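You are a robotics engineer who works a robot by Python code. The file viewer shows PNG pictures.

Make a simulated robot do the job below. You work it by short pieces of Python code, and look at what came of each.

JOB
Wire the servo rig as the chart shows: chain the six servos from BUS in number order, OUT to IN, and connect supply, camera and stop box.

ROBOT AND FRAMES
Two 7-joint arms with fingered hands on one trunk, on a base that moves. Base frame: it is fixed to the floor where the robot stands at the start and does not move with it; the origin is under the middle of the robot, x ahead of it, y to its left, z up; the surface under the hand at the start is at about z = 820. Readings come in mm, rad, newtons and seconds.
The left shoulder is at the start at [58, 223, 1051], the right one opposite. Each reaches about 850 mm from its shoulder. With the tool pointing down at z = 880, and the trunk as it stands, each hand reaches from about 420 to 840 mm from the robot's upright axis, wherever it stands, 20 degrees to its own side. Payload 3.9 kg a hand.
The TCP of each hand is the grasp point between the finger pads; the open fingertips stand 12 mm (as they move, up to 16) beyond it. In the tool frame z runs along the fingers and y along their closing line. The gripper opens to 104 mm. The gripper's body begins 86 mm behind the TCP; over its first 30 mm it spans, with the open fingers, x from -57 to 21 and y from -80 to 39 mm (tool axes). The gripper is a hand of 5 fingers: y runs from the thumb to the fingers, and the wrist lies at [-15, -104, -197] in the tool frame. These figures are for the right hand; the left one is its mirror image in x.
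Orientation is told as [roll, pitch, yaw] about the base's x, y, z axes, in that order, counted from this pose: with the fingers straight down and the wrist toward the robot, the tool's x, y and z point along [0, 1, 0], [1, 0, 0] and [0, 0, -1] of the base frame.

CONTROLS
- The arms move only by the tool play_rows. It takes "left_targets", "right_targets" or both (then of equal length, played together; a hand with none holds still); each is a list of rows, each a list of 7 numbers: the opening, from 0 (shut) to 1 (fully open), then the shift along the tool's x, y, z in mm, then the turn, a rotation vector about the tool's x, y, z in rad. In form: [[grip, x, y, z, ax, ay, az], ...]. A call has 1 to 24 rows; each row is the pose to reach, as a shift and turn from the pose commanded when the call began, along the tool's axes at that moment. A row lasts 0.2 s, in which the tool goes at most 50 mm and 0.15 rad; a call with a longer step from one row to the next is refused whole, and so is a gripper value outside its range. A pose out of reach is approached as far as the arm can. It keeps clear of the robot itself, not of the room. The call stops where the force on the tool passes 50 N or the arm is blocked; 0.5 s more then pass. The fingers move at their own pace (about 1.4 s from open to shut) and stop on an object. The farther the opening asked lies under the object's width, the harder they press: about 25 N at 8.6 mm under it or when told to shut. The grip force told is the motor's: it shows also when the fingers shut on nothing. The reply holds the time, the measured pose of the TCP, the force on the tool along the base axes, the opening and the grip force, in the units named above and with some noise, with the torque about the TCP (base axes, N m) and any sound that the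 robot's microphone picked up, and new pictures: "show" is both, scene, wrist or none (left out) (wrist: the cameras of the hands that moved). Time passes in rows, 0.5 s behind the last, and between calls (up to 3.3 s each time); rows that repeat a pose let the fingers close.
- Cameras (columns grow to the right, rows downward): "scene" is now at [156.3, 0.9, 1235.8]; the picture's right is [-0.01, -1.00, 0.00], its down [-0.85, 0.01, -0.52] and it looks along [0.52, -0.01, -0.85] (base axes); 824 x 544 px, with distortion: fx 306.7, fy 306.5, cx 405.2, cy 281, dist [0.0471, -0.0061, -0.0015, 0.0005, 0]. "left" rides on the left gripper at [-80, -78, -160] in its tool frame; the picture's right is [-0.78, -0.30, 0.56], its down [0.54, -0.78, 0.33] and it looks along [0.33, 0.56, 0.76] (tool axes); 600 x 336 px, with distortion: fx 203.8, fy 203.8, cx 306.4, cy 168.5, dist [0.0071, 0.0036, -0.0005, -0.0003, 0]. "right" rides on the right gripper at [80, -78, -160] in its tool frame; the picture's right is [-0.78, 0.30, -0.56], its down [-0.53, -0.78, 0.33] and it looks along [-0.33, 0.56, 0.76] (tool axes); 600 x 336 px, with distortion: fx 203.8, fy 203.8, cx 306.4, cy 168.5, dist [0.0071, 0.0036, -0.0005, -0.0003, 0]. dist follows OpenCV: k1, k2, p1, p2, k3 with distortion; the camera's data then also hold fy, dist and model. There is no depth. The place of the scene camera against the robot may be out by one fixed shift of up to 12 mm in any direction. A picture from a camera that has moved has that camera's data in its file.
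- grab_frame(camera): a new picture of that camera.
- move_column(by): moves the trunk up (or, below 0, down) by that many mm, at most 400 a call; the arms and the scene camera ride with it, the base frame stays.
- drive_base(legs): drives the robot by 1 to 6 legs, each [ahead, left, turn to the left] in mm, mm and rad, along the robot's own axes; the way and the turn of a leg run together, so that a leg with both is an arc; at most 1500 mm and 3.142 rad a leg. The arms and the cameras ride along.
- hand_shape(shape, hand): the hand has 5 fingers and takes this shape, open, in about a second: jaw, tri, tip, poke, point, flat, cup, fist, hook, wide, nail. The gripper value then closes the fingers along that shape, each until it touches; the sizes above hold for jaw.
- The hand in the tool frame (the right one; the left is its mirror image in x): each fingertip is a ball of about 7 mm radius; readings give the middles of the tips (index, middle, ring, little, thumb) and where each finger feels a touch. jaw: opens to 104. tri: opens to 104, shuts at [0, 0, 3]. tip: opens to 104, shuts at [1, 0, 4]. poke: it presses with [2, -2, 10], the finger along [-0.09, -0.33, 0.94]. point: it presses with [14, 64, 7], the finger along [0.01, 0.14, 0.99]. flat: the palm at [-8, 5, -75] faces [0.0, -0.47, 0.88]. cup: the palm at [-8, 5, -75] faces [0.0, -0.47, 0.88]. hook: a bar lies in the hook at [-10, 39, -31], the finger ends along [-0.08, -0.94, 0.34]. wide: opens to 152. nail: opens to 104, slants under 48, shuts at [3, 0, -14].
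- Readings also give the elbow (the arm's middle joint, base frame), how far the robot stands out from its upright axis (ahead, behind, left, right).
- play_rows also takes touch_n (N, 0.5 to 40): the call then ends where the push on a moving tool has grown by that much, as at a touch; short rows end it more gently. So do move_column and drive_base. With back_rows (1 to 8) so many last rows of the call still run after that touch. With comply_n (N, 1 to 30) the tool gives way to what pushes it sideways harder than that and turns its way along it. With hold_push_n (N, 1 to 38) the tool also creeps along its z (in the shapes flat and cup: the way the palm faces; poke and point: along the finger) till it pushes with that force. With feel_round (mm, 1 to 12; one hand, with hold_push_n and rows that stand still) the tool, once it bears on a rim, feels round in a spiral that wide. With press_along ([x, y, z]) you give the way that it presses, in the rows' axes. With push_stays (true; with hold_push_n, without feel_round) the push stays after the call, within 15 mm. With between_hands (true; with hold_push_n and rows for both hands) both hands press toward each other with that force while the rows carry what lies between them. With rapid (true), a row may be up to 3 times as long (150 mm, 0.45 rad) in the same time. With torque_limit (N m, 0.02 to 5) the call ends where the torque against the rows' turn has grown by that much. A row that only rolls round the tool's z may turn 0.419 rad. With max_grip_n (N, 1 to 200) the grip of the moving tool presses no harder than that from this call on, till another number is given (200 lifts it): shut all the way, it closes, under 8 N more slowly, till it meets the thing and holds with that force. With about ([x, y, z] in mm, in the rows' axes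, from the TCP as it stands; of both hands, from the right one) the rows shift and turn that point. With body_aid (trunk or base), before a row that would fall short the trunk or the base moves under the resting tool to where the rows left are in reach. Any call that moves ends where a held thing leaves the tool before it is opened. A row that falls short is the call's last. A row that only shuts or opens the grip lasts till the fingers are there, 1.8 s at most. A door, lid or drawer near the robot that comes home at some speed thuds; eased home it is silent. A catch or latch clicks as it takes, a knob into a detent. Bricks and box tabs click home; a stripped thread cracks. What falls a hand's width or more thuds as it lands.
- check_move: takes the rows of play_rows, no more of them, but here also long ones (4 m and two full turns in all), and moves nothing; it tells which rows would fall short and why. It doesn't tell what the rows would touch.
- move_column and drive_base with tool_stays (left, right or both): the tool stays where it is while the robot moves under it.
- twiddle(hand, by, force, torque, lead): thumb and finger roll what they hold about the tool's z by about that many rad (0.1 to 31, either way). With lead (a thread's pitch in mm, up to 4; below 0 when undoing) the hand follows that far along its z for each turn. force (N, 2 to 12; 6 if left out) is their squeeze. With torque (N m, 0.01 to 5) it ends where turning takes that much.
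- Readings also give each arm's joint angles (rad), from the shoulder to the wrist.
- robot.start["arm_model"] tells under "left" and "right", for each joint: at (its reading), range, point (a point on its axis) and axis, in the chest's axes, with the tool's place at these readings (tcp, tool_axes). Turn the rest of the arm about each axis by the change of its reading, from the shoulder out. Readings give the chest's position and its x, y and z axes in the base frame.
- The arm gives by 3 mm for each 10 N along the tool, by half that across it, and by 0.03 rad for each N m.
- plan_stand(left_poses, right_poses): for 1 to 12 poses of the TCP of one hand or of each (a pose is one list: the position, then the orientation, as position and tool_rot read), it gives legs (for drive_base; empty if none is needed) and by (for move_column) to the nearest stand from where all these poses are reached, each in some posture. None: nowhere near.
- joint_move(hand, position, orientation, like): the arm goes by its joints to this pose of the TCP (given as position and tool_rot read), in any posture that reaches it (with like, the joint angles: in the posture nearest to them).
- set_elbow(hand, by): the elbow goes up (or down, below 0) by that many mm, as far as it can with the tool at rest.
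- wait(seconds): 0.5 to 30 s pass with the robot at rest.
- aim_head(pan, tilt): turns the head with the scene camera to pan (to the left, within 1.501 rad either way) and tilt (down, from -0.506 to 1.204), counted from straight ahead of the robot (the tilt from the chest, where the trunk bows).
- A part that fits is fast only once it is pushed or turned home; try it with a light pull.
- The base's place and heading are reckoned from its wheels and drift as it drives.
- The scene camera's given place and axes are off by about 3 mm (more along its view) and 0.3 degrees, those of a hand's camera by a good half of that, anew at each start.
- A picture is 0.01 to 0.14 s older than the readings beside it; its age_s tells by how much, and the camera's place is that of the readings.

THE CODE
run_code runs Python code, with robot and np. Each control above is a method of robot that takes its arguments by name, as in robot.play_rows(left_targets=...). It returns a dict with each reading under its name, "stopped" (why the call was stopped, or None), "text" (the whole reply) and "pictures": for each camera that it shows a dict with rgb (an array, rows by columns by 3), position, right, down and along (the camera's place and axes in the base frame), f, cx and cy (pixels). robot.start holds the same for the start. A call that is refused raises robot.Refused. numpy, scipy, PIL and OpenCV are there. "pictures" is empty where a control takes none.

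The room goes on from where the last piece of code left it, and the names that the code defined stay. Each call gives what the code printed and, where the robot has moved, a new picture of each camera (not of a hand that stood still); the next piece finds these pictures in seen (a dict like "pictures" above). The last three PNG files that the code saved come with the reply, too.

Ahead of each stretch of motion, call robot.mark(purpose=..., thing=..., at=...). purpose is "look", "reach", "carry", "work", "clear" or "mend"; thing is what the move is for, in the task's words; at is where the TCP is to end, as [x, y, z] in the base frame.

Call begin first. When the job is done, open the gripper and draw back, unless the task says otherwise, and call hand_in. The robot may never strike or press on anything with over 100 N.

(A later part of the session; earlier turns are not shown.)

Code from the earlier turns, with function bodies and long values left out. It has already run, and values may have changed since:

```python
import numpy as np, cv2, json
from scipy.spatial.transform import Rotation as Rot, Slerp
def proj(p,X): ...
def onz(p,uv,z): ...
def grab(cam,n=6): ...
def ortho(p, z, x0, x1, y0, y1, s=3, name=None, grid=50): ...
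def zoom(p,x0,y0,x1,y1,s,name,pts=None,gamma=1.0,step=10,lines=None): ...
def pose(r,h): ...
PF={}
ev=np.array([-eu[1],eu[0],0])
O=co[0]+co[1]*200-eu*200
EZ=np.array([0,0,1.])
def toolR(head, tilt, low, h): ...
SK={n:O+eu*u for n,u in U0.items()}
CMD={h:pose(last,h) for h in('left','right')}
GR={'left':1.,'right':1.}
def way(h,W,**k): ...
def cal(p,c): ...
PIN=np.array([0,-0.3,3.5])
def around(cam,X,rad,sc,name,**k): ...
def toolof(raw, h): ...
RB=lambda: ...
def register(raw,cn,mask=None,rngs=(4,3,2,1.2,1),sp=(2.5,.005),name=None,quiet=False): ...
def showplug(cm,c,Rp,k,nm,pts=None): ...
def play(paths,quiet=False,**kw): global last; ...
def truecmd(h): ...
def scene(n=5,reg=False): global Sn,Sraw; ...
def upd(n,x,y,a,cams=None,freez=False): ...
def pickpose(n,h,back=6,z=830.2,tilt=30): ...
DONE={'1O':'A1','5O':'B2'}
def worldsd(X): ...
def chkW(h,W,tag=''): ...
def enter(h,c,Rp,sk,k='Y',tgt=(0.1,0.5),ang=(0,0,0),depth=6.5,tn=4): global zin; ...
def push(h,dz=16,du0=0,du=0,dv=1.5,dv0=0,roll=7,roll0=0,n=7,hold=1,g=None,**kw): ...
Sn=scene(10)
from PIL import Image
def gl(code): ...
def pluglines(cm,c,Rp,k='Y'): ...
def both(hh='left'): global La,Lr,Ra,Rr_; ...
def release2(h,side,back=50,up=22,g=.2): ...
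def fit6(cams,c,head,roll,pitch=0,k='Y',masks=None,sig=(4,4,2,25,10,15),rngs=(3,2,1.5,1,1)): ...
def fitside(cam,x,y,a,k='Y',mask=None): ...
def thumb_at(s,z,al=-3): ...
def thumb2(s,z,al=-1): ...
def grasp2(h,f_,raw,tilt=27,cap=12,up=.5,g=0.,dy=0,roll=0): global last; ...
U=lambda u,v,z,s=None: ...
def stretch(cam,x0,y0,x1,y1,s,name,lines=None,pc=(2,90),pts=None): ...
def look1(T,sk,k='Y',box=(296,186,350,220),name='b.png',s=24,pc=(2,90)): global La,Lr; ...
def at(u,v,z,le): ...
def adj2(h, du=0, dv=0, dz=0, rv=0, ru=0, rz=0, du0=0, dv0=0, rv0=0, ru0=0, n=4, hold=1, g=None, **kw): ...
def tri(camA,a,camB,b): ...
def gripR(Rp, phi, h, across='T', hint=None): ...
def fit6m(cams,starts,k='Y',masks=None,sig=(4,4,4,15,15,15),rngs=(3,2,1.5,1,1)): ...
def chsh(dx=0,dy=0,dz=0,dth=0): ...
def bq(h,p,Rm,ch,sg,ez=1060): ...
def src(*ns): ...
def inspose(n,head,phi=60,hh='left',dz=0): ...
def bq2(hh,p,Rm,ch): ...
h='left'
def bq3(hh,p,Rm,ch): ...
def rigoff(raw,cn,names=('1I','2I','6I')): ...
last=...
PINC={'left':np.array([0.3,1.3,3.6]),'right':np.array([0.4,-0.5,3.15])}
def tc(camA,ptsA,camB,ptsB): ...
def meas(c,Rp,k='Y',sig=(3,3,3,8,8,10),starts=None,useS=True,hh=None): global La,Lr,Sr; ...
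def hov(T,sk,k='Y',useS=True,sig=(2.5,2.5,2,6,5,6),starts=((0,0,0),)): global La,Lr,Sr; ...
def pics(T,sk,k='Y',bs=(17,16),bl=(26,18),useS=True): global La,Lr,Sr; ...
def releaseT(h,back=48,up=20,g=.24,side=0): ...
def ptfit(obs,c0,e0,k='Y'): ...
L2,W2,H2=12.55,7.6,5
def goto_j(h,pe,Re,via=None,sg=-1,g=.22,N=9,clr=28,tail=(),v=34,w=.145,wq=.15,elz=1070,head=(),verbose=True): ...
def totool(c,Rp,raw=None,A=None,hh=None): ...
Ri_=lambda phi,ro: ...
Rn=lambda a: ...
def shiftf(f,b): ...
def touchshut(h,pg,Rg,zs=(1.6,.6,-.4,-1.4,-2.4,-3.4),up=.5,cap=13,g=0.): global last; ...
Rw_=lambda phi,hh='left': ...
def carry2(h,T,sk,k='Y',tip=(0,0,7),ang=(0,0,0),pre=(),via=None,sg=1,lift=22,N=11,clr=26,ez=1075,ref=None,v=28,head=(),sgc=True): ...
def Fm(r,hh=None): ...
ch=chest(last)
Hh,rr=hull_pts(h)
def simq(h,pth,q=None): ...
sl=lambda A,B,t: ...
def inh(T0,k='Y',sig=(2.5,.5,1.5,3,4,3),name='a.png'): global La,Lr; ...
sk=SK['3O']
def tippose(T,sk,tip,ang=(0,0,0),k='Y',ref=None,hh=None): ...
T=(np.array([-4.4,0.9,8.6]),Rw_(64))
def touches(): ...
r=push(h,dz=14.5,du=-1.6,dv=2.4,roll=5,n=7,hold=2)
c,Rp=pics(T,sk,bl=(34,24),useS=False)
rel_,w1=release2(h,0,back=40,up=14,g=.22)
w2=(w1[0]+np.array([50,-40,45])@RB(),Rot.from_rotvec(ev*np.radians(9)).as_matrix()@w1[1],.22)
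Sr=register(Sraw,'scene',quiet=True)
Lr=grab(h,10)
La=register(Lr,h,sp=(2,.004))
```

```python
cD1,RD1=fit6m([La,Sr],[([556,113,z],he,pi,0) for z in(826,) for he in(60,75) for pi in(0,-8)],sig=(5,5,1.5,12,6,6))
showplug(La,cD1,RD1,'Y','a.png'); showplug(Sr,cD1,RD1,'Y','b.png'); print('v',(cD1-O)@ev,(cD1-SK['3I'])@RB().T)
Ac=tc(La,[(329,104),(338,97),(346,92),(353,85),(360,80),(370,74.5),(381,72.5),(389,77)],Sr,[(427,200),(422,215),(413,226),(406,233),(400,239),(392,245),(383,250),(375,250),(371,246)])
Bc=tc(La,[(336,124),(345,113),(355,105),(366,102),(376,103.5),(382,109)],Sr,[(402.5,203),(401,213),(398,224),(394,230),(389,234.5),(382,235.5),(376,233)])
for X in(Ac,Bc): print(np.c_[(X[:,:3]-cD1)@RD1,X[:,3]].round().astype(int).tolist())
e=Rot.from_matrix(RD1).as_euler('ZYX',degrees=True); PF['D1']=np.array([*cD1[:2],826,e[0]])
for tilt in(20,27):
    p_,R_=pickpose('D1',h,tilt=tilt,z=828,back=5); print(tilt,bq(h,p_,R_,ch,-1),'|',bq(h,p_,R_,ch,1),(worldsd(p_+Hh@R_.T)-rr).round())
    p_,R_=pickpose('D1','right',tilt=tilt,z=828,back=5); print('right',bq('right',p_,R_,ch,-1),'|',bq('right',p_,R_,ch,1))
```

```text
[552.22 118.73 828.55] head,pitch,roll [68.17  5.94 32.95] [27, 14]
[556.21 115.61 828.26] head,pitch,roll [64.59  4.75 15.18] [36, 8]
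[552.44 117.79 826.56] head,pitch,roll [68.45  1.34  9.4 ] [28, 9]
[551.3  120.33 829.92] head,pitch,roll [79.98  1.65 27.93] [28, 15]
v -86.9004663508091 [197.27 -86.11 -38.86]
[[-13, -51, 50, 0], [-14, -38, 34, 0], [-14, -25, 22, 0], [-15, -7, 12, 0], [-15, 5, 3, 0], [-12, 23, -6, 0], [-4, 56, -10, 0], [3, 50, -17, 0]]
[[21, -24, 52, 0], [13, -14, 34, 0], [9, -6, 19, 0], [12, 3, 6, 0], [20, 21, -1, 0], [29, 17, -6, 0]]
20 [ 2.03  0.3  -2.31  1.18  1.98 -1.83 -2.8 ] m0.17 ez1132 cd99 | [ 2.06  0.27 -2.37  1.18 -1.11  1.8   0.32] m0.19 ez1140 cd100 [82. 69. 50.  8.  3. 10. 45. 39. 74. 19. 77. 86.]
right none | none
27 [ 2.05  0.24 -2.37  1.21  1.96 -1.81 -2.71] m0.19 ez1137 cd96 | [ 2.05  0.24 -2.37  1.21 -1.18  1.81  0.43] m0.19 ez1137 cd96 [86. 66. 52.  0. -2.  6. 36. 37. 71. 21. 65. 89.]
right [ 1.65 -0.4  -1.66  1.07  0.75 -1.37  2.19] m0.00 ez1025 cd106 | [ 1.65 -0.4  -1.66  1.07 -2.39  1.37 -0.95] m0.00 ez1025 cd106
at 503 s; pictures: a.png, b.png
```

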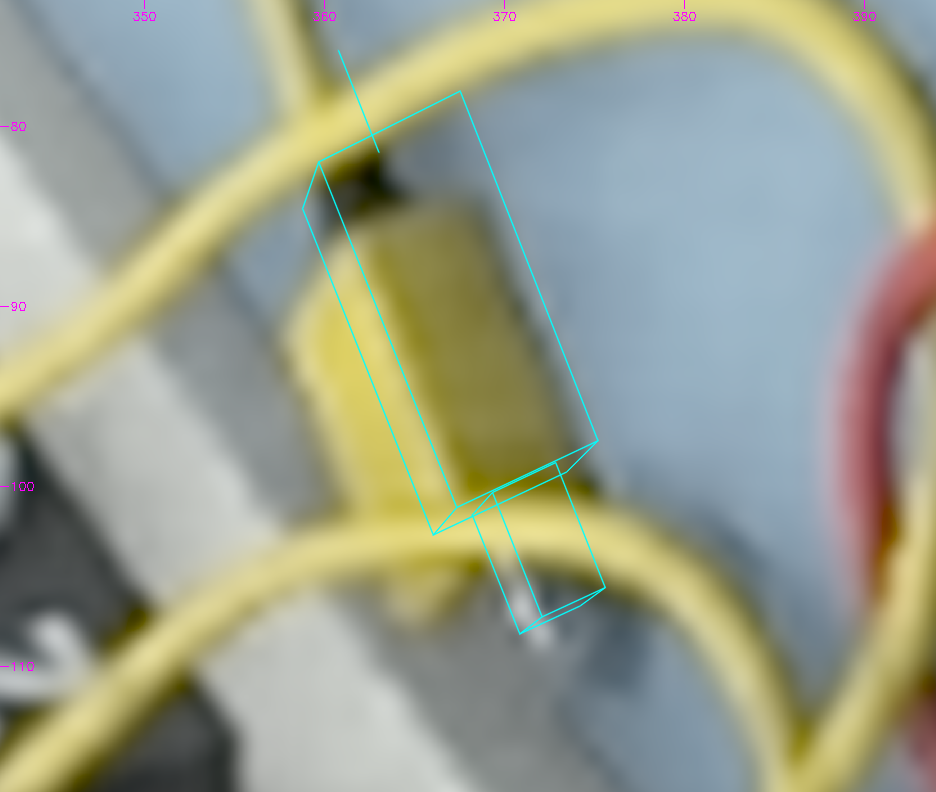

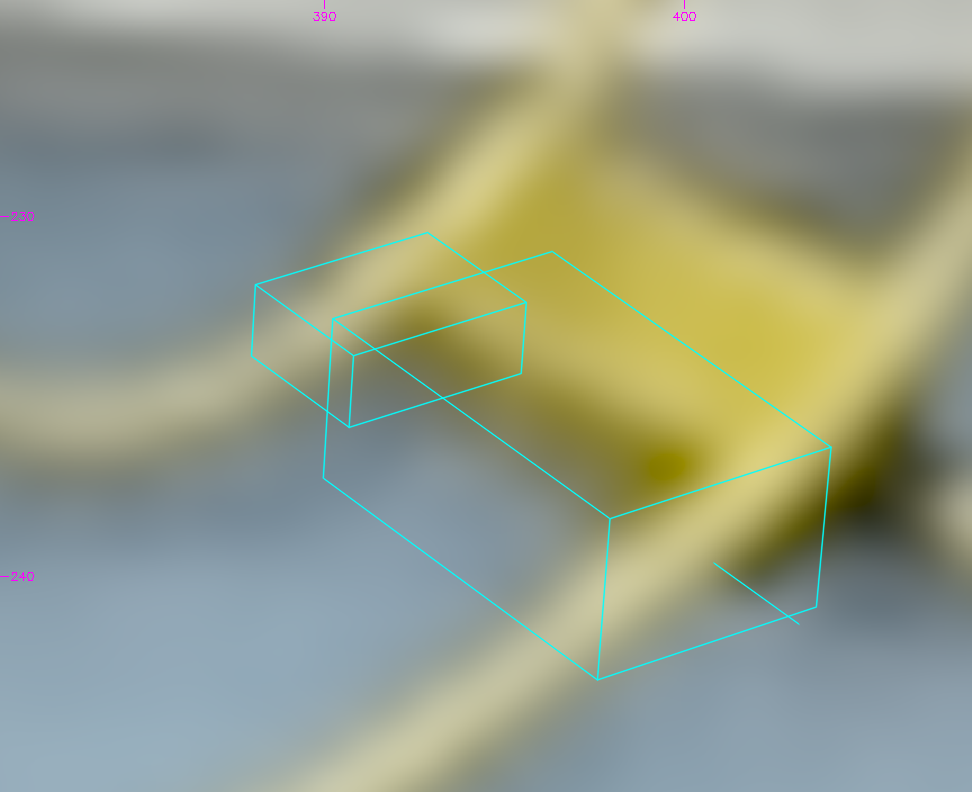

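```python
obs=[(La,[[-L2,W2,H2],[-L2,-W2,H2],[L2,-W2,H2],[L2,W2,H2],[-L2,W2,-H2],[L2,W2,-H2]],[[362,85.6],[357.8,90.8],[364.7,108],[368,103],[368.8,84],[375,100.5]],1),
     (Sr,[[L2,-W2,H2],[-L2,-W2,H2],[L2,W2,H2],[-L2,W2,H2],[-L2-7,0,0]],[[396.3,227.3],[406.3,232.2],[392.3,232.2],[402,237],[407,237.7]],1)]
cD1,RD1=ptfit(obs,[565,116,826],[75,0,0]); showplug(La,cD1,RD1,'Y','a.png'); showplug(Sr,cD1,RD1,'Y','b.png'); print((cD1-SK['3I'])@RB().T)
f_=upd('D1',*cD1[:2],75,cams=[La,Sr])
for X in(Ac,Bc): print(np.c_[(X[:,:3]-cD1)@RD1,X[:,3]].round().astype(int).tolist())
print(((tc(La,[(350,50),(355,67),(359,79)],Sr,[(407,237.7),(415,242),(425,248),(440,253),(460,257)])[:,:3]-cD1)@RD1).round())
for u in(150,200,250): print(RB()@(onz(Sr,proj(Sr,U(u,-62,833-867,SK['3I']))[0],833)-SK['3I']))
around(Sr,cD1,25,18,'c.png',lines=[proj(Sr,[U(100,v,-34,SK['3I']),U(300,v,-34,SK['3I'])]) for v in(-62,)])
```

```text
[567.1 115.6 826.5  78.   -2.2  -3.6] [-0.5 -0.2  0.2  0.8 -0.5  0.3  0.1 -0.1 -0.1 -0.6  0.4  0.4  0.3  0.2  0.2  0.2 -0.4 -0.1 -0.1  0.2  0.2  0.3]
[199.89 -75.51 -40.67]
D1 [567.26 115.4  826.    75.31] 19.9
[[-25, -50, 36, 0], [-24, -32, 25, 0], [-21, -16, 17, 0], [-18, 4, 14, 0], [-15, 17, 9, 0], [-9, 36, 6, 0], [8, 65, 11, 0], [12, 61, 2, 0]]
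[[14, -34, 41, 0], [8, -17, 29, 0], [6, -3, 18, 0], [11, 9, 8, 0], [23, 26, 5, 0], [30, 22, -1, 0]]
[[-69.   0.  -1.]
 [-43.   1.   1.]
 [-25.   1.   2.]]
Traceback (most recent call last):
  File "code306", line 7, in <module>
    for u in(150,200,250): print(RB()@(onz(Sr,proj(Sr,U(u,-62,833-867,SK['3I']))[0],833)-SK['3I']))
                                 ~~~~^^~~~~~~~~~~~~~~~~~~~~~~~~~~~~~~~~~~~~~~~~~~~~~~~~~~~~~~~~~~~
ValueError: matmul: Input operand 1 has a mismatch in its core dimension 0, with gufunc signature (n?,k),(k,m?)->(n?,m?) (size 1 is different from 3)
at 503 s; pictures: a.png, b.png
```

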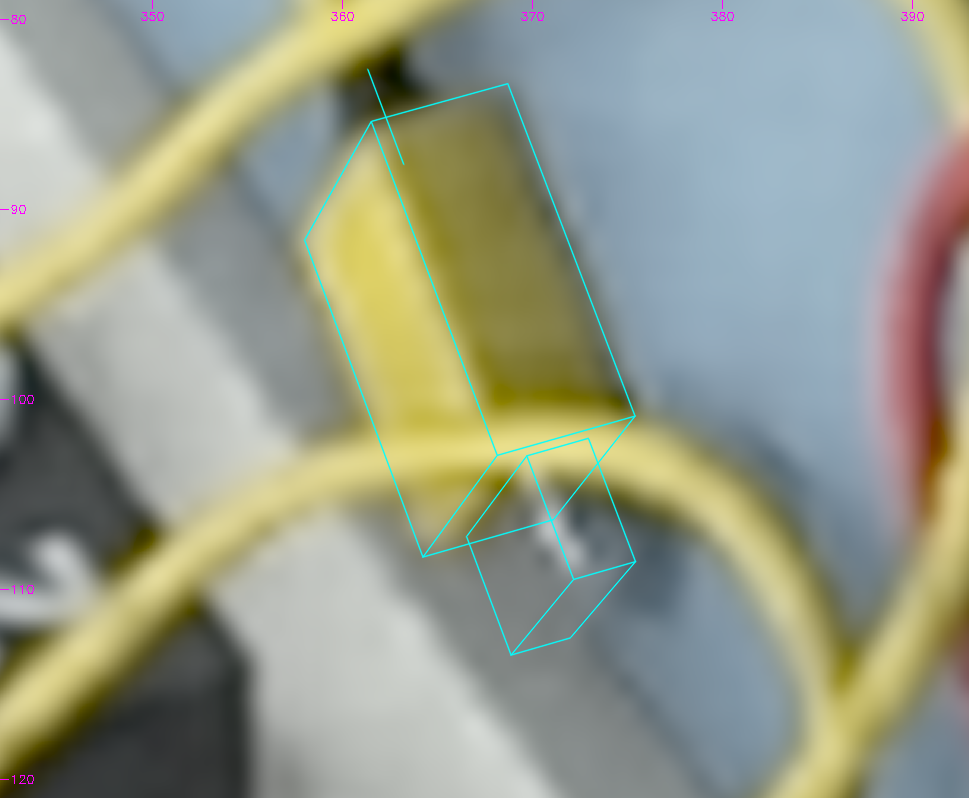

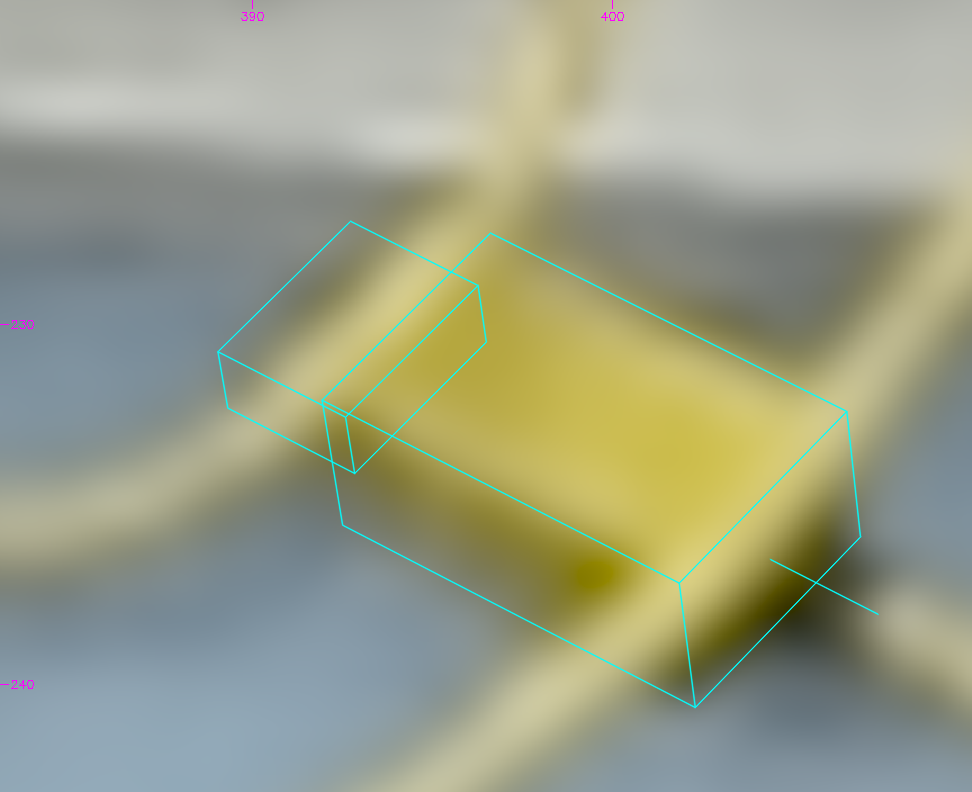

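```python
axD=RD1[:,0]*[1,1,0]; axD/=np.linalg.norm(axD); hd=np.degrees(np.arctan2(axD[1],axD[0]))
Pc=cD1-axD*50; Pc[2]=829.3; Rc1=toolR(hd,12,'index',h); pc1=Pc-Rc1@PIN; print(pc1,bq(h,pc1,Rc1,ch,-1),(worldsd(pc1+Hh@Rc1.T)-rr).round())
def cp(P,head,tilt=12): R_=toolR(head,tilt,'index',h); return np.array(P,float)-R_@PIN,R_
drag=[cp(Pc-axD*20+EZ*2,hd),cp(Pc-axD*52+EZ*2,hd-6),cp([505,-5,831.5],hd-45),cp([470,-10,830.5],5)]
for w in drag: print(w[0],bq(h,w[0],w[1],ch,-1))
pth=goto_j(h,pc1+EZ*45,Rc1,via=[np.array([525,170,945.]),pc1+[-10,15,85]],g=.16,N=9,sg=-1,tail=[(pc1+EZ*12,Rc1,.16)],v=36)
p_,R_=toolR(5,27,'little',h),None; pk=np.array([518,-6,828])-p_@PIN; print('pick',bq(h,pk,p_,ch,-1))
chkW(h,[pth[i] for i in range(1,len(pth),2)]+[(pc1,Rc1)]+drag+[(drag[-1][0]+EZ*40,drag[-1][1]),(pk+EZ*40,toolR(-85,0,'little',h)@np.eye(3)),(pk,p_)],'chain')
```

```text
[556.83  65.95 832.72] [ 1.79  0.93 -1.72  1.99  0.91 -1.21  0.94] m0.52 ez1062 cd106 [115. 143.  98.  15.  18.  25.  45.  25.  59.  40.  84. 132.]
[552.66  46.39 834.72] [ 1.8   0.88 -1.72  2.01  0.91 -1.24  0.99] m0.51 ez1064 cd106
[545.9   15.09 834.72] [ 1.8   0.84 -1.72  2.03  0.91 -1.22  0.96] m0.49 ez1064 cd106
[504.55  -5.65 834.92] [ 1.8   0.99 -1.72  2.08  1.25 -0.85  0.16] m0.43 ez1062 cd106
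[469.3  -10.36 833.92] [ 1.8   1.04 -1.72  2.05  1.73 -0.81 -0.62] m0.47 ez1061 cd105
cost 5.3
[ 0.93  1.73 -0.88  2.09 -1.27  0.22  1.59] [529. 233. 945.] 106 1089 nose head   16 elev  -88 | z head   14 tilt   63 | y head  -75 elev   0
[ 0.97  1.69 -0.98  2.16 -0.69 -0.06  1.42] [531. 187. 948.] 106 1076 nose head  -84 elev  -62 | z head    5 tilt   57 | y head  -66 elev  26
[ 1.03  1.57 -1.05  2.24 -0.15 -0.34  1.25] [540. 148. 940.] 106 1049 nose head  -86 elev  -40 | z head   -1 tilt   50 | y head  -44 elev  40
[ 1.13  1.36 -1.06  2.26  0.3  -0.66  1.07] [552. 102. 922.] 106 1013 nose head  -87 elev  -29 | z head   -6 tilt   38 | y head  -22 elev  37
[ 1.24  1.12 -1.04  2.17  0.63 -1.08  0.87] [565.  77. 896.] 106 987 nose head  -89 elev  -31 | z head    1 tilt   23 | y head  -13 elev  22
[ 1.34  0.85 -1.01  1.99  0.85 -1.56  0.66] [557.  66. 878.] 106 976 nose head -102 elev  -40 | z head   77 tilt   12 | y head  -12 elev   0
min clear [ 81. 119. 110.  21.  19.  26.  53.  31.  68.  52.  91. 128.]
16 rows: every row is in reach
pick [ 1.83  0.39 -1.85  1.91  1.18 -1.99 -3.  ] m0.00 ez1077 cd103
chain left hand would fall short: row 16 (row 16: joint 6, 7 at its end (1 is at the shoulder); short by 7.0 mm and 0.297 rad; another posture of the arm reaches the last pose; with body_aid the robot looks for a place from which the rows are in reach)
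at 503 s; pictures: scene
```

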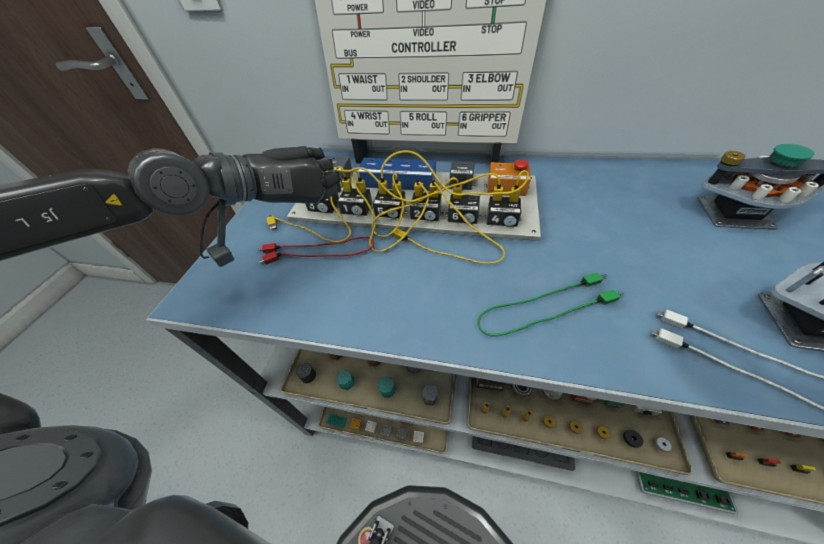

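```python
def cp(P,head,tilt=12): R_=toolR(head,tilt,'little',h); return np.array(P,float)-R_@PIN,R_
for tilt in(0,10,20):
    pc1,Rc1=cp(Pc,hd,tilt); print(tilt,bq(h,pc1,Rc1,ch,1),(worldsd(pc1+Hh@Rc1.T)-rr).round())
for x,y in((530,20),(520,60),(500,60),(540,-20)):
    print((x,y),[bq3(h,*cp([x,y,829],a,27),ch).split()[0] for a in(-40,-20,0,20,40)])
```

```text
0 [ 2.01  0.25 -2.37  0.91 -0.75  1.84  0.2 ] m0.16 ez1124 cd102 [ 66.  75.  40.  29.  20.  21.  69.  40.  77.  14. 100.  75.]
10 [ 2.01  0.2  -2.37  0.94 -0.84  1.85  0.33] m0.16 ez1125 cd98 [77. 71. 42. 19. 12. 16. 59. 41. 78. 16. 91. 82.]
20 [ 1.99  0.15 -2.37  0.95 -0.93  1.88  0.46] m0.13 ez1121 cd93 [84. 62. 42.  9.  5. 11. 46. 40. 76. 18. 78. 86.]
(530, 20) ['0.30/106/1139', '0.39/106/1135', '0.35/105/1164', '0.30/102/1160', '0.26/']
(520, 60) ['0.25/106/1140', '0.32/106/1142', '0.35/106/1155', '0.28/102/1156', '0.26/']
(500, 60) ['0.18/106/1137', '0.25/106/1162', '0.33/105/1156', '0.27/100/1160', '0.26/']
(540, -20) ['0.37/106/1132', '0.43/106/1144', '0.35/105/1169', '0.31/102/1160', '0.26/']
at 503 s; pictures: none, as the robot has not moved
```

```python
pc1,Rc1=cp(Pc,58,12); print(bq(h,pc1,Rc1,ch,1),(worldsd(pc1+Hh@Rc1.T)-rr).round())
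drag=[cp(Pc-axD*20+EZ*2,58,12),cp(Pc-axD*50+EZ*2,52,14),cp([512,-2,831.5],25,17),cp([478,-5,830.5],0,20)]
pth=goto_j(h,pc1+EZ*45,Rc1,via=[np.array([520,170,950.]),pc1+[-15,15,90]],g=.16,N=9,sg=1,tail=[(pc1+EZ*12,Rc1,.16)],v=36)
pk=cp([521,0,829],8,27)
chkW(h,[pth[i] for i in np.linspace(0,len(pth)-1,15).round().astype(int)]+[(pc1,Rc1)]+drag+[(drag[-1][0]+EZ*20,drag[-1][1]),(pk[0]+EZ*20,pk[1]),pk],'chain')
```

```text
[ 2.04  0.23 -2.31  1.14 -1.08  1.81  0.19] m0.20 ez1137 cd103 [79. 81. 59. 17. 11. 15. 56. 41. 78. 26. 89. 87.]
cost 9.8
[ 0.93  1.73 -0.88  2.09 -1.27  0.22  1.59] [529. 233. 945.] 106 1089 nose head   16 elev  -88 | z head   14 tilt   63 | y head  -75 elev   0
[ 1.32  1.57 -1.09  1.96 -1.08  0.69  1.12] [533. 199. 942.] 104 1055 nose head   86 elev  -76 | z head    0 tilt   61 | y head  -96 elev -13
[ 1.65  1.36 -1.33  1.79 -0.97  1.1   0.72] [537. 148. 941.] 101 1051 nose head   67 elev  -64 | z head  -20 tilt   59 | y head -126 elev -24
[ 1.91  1.06 -1.62  1.57 -0.94  1.43  0.44] [542.  96. 924.] 101 1084 nose head   59 elev  -54 | z head  -40 tilt   47 | y head -161 elev -28
[ 2.08  0.66 -1.97  1.34 -0.96  1.67  0.27] [546.  68. 889.] 103 1136 nose head   60 elev  -39 | z head  -49 tilt   24 | y head  167 elev -19
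[ 2.15  0.2  -2.37  1.13 -0.99  1.84  0.13] [556.  66. 878.] 104 1170 nose head   57 elev  -16 | z head   58 tilt   12 | y head  148 elev   0
min clear [ 88.  92.  67.  29.  23.  27.  68.  53.  90.  34. 101.  98.]
21 rows: every row is in reach
chain every row is in reach
at 503 s; pictures: scene
```

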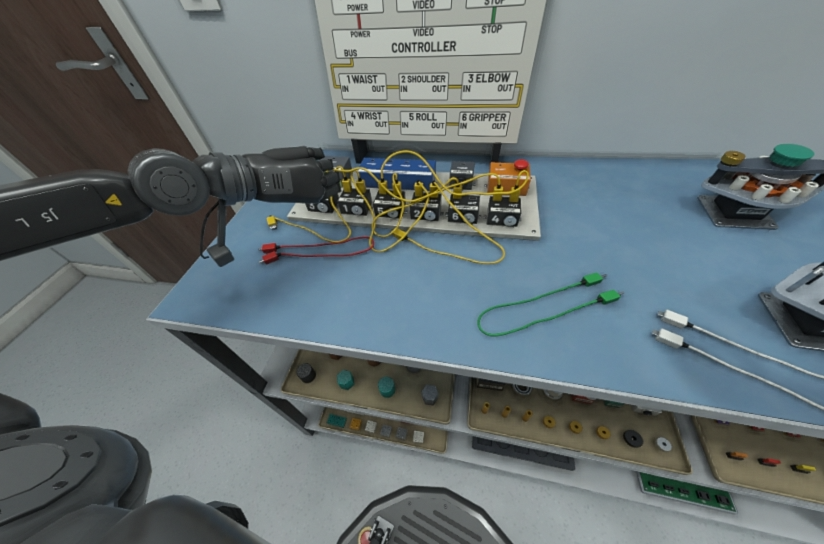

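```python
robot.mark(purpose='reach',thing='yellow lead from servo 2 OUT to servo 3 IN',at=list(map(float,pc1)))
play({h:pth},max_grip_n=9)
Lr=grab(h,8); La=cal(Lr,h); pt,Rt=toolof(Lr,h)
cordL=[cD1-axD*s+EZ*.8 for s in(20,35,50,65,80)]
zoom(Lr,260,140,400,270,8,'a.png',lines=[proj(La,cordL)]+pluglines(La,cD1,RD1),pts=proj(La,[pt+Rt@PINC[h]-EZ*14]),gamma=.8); print(pt-pose(last,h)[0])
```

```text
t 507.8 stopped None
  left [556.1  64.8 846. ] dcmd [ 0.05 -1.47  1.28] drot [-0.14  0.15 -0.06] F [-0.3, 0.4, -0.3] T [0.0, -0.01, 0.02] w 17.9 gf 0.1 q [ 1.98  0.29 -2.13  1.13 -1.21  1.92  0.22] 
    tips [-0.9, 14.7, 3.8] [0.5, -15.3, 2.5]
   left joints allow a turn about the tool's z of [3.142, -2.793]
[ 1.53 -2.78 -1.14]
at 508 s; pictures: scene, left, a.png
```

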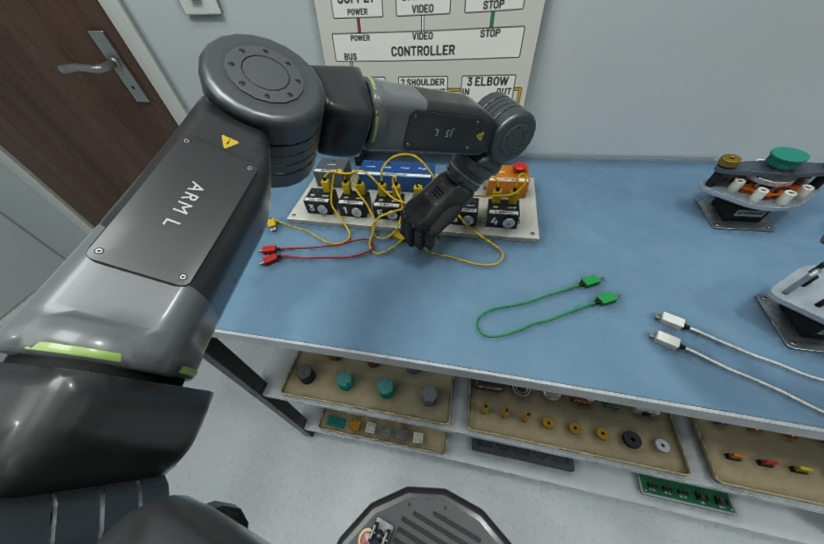

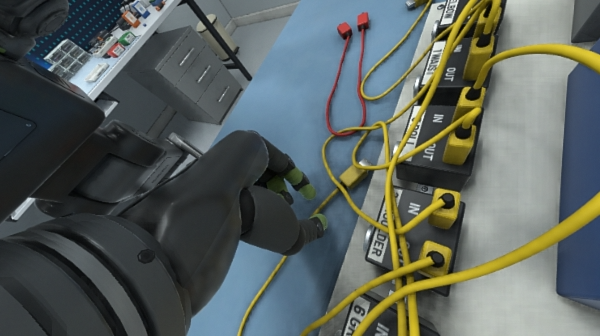

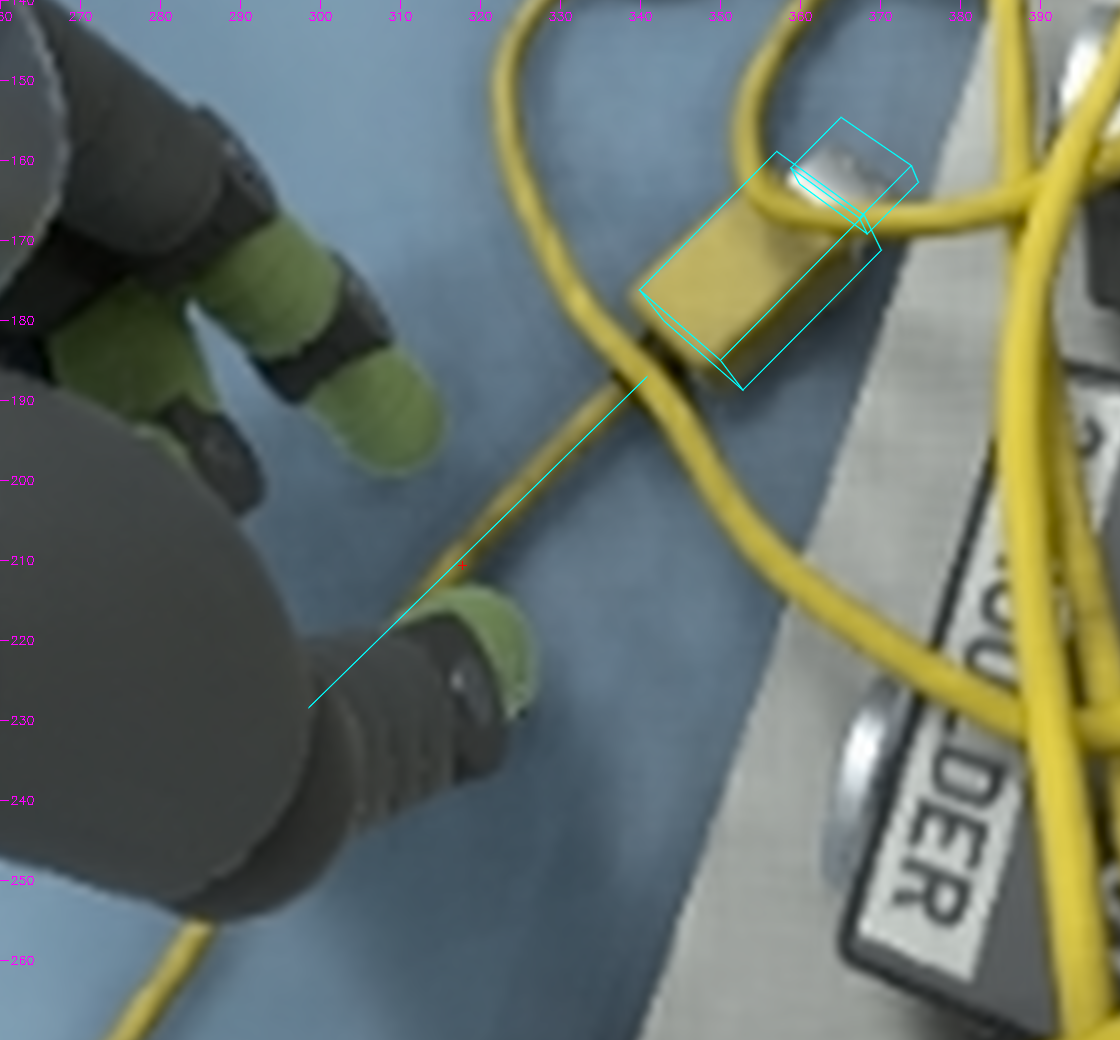

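```python
CMD[h]=(truecmd(h),CMD[h][1]); p,Rm=CMD[h]; pm=pose(last,h)[0]; dz=829.0-(pm+Rm@PIN)[2]; pg=p+Rm[:,1]*1.5+Rm[:,0]*-2+EZ*dz; pg[2]=p[2]+dz
play({h:way(h,[(pg+EZ*3.6,Rm)],v=8,w=.08)},quiet=True)
touchshut(h,pg,Rm,zs=(2.4,1.2,0,-1,-2),up=.3,cap=9)
Lr=grab(h,6); zoom(Lr,270,150,390,250,9,'a.png',gamma=.8)
```

```text
t 512.2 stopped None
  left [556.2  69.4 832.4] dcmd [ 0.33  1.48 -0.66] drot [-0.14  0.15 -0.06] F [0.4, 0.0, 1.2] T [0.01, -0.02, 0.01] w 0.1 gf 4.3 q [ 1.96  0.29 -2.13  1.14 -1.22  1.9   0.22] 
    tips [-1.9, 2.8, 4.6] [-0.4, -3.5, 3.5]
   left joints allow a turn about the tool's z of [3.142, -2.793]
   a touch in row 5; it went on from row 6 
pinch z by reading 828.9737024655287
at 512 s; pictures: scene, left, a.png
```

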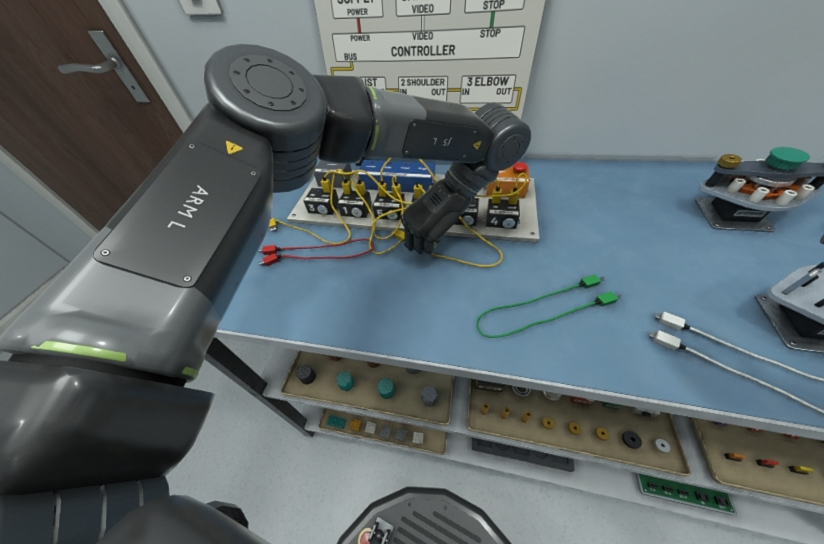

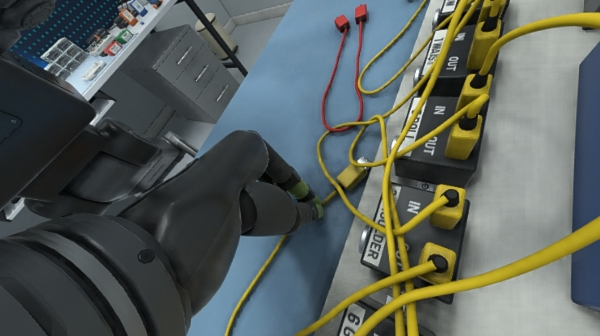

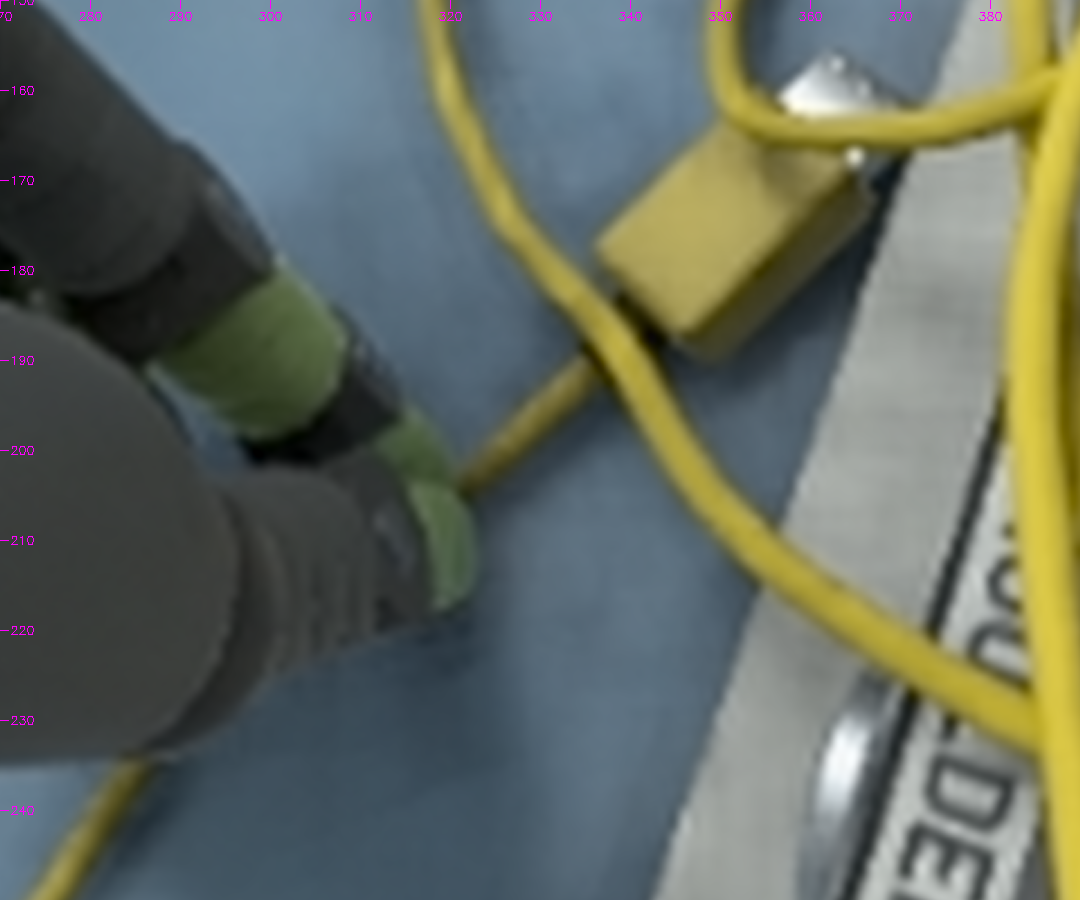

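```python
robot.mark(purpose='work',thing='yellow lead from servo 2 OUT to servo 3 IN',at=list(map(float,CMD[h][0]-axD*20)))
p,Rm=CMD[h]; print(last.get('left_touch'))
play({h:way(h,[(p-EZ*1.0-axD*1,Rm),(p-EZ*1.0-axD*20,Rm)],v=8,w=.08,rnd=2)})
Lr=grab(h,6); zoom(Lr,270,130,410,250,8,'a.png',gamma=.8)
```

```text
None
t 513.7 stopped None
  left [551.5  49.7 833.3] dcmd [-0.19  1.34  1.24] drot [-0.04  0.09 -0.06] F [1.2, 1.9, 3.4] T [0.01, 0.02, 0.01] w 0.1 gf 9.0 q [ 1.95  0.26 -2.12  1.14 -1.2   1.91  0.26] 
    tips [-5.3, 2.3, 3.8] [-1.1, -3.0, 4.1]
   left joints allow a turn about the tool's z of [3.142, -2.618]
at 514 s; pictures: scene, left, a.png
```

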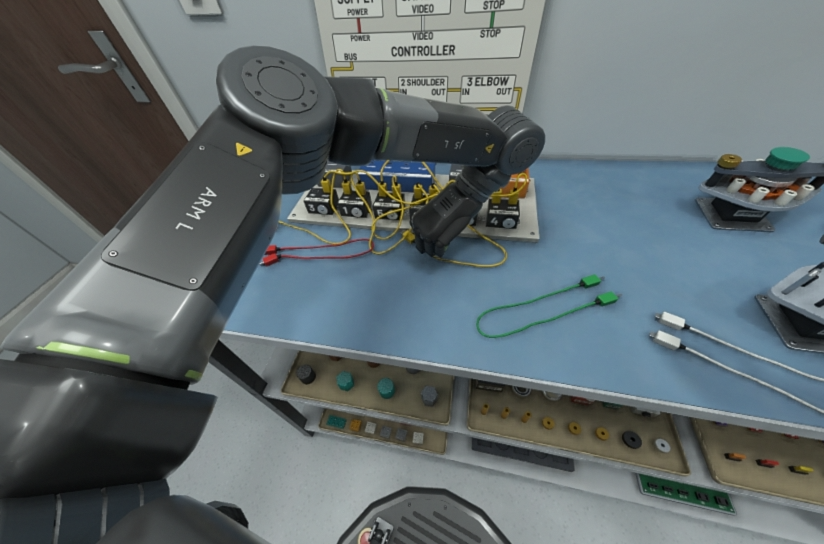

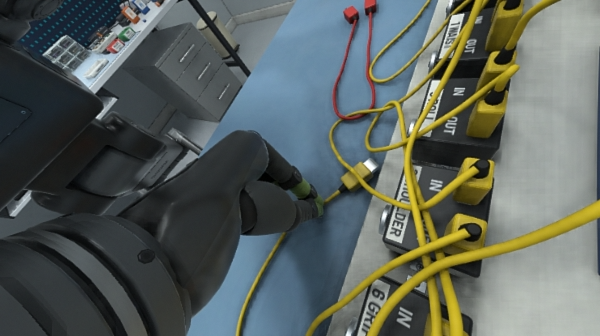

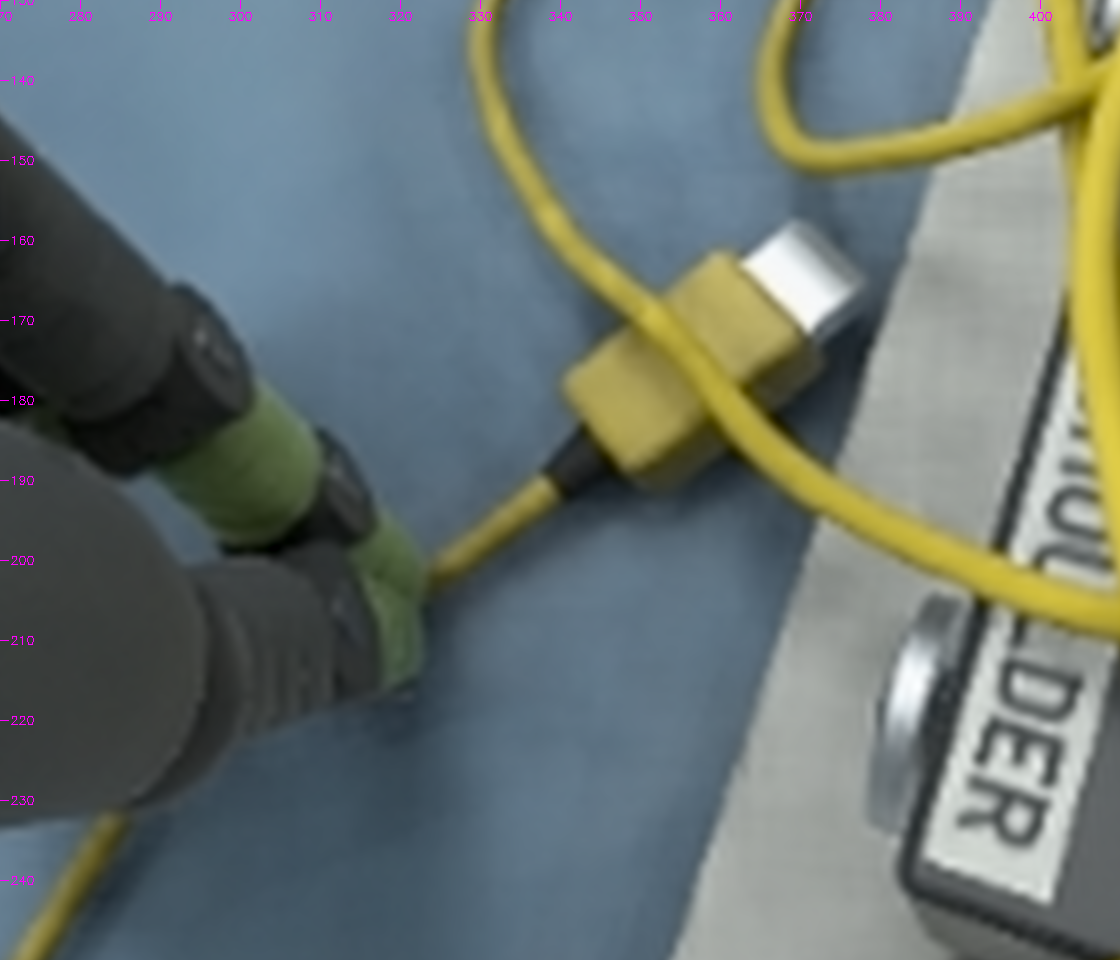

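```python
scene()
ortho(Sn,826,400,800,-150,450,s=2,name='o.png')
Lr=grab('left',5); La=cal(Lr,'left')
Image.fromarray(cv2.resize(Lr['rgb'],None,fx=2,fy=2,interpolation=cv2.INTER_CUBIC)).save('l.png')
Image.fromarray(cv2.resize(Sraw['rgb'],None,fx=1.6,fy=1.6,interpolation=cv2.INTER_CUBIC)).save('s.png')
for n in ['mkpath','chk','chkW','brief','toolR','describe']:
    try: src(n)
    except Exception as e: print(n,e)
print(CMD['left'],GR,PIN)
```

```text
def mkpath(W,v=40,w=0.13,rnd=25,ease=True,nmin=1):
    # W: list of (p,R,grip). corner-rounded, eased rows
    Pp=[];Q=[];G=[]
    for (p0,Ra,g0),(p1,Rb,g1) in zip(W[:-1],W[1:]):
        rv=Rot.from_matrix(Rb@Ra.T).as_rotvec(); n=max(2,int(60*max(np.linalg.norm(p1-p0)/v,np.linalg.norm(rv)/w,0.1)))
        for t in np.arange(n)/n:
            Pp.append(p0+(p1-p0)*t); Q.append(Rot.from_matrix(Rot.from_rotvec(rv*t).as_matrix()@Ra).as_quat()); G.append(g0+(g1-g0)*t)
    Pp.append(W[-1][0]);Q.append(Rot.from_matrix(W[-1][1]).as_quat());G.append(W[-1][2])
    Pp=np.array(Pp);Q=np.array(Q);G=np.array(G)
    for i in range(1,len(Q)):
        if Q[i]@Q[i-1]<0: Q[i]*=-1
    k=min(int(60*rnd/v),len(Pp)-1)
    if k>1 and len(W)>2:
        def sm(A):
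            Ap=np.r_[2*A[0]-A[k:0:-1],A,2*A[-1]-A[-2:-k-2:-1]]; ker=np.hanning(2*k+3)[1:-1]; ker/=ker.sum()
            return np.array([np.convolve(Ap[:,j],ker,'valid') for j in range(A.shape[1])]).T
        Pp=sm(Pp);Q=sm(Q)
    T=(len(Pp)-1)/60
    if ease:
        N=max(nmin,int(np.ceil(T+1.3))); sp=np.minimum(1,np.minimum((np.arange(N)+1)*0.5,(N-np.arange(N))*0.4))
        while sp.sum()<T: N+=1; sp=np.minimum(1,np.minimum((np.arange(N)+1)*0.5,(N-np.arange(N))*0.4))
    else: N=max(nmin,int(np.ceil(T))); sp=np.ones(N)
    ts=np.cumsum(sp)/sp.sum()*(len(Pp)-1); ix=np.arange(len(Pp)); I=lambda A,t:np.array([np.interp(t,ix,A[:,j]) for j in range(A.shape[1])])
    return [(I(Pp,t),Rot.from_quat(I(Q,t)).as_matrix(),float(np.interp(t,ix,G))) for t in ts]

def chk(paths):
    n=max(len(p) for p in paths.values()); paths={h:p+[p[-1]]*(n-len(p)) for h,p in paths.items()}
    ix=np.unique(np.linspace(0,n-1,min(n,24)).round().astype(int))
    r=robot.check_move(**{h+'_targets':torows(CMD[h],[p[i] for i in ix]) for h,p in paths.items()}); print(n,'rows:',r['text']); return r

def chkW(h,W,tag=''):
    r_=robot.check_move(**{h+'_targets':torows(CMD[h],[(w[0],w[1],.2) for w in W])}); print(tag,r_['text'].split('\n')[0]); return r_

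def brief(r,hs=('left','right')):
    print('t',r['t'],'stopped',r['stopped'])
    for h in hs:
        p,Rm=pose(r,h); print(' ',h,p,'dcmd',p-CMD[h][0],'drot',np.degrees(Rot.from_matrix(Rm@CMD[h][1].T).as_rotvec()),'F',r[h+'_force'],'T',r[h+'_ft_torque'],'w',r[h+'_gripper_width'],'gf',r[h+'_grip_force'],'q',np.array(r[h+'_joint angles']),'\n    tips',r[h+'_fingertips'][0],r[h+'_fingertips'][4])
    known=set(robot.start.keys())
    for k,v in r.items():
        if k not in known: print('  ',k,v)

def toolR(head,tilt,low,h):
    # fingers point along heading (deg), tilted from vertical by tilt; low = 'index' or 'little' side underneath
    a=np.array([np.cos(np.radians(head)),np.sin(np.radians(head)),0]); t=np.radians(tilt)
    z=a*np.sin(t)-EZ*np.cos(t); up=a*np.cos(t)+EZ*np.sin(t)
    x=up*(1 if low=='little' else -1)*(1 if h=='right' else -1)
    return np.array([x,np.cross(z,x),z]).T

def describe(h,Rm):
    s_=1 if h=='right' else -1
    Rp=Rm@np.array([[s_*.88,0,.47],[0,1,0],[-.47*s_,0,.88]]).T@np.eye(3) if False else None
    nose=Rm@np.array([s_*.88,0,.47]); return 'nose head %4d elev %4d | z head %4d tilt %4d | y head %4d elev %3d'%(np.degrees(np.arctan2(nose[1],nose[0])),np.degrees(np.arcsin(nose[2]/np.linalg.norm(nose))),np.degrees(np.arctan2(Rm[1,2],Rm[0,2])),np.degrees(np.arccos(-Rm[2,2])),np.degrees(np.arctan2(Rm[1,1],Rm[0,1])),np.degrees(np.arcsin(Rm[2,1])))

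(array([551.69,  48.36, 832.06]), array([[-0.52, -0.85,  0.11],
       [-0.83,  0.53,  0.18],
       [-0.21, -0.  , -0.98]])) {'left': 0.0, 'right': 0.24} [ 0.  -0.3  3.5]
at 514 s; pictures: o.png, l.png, s.png
```

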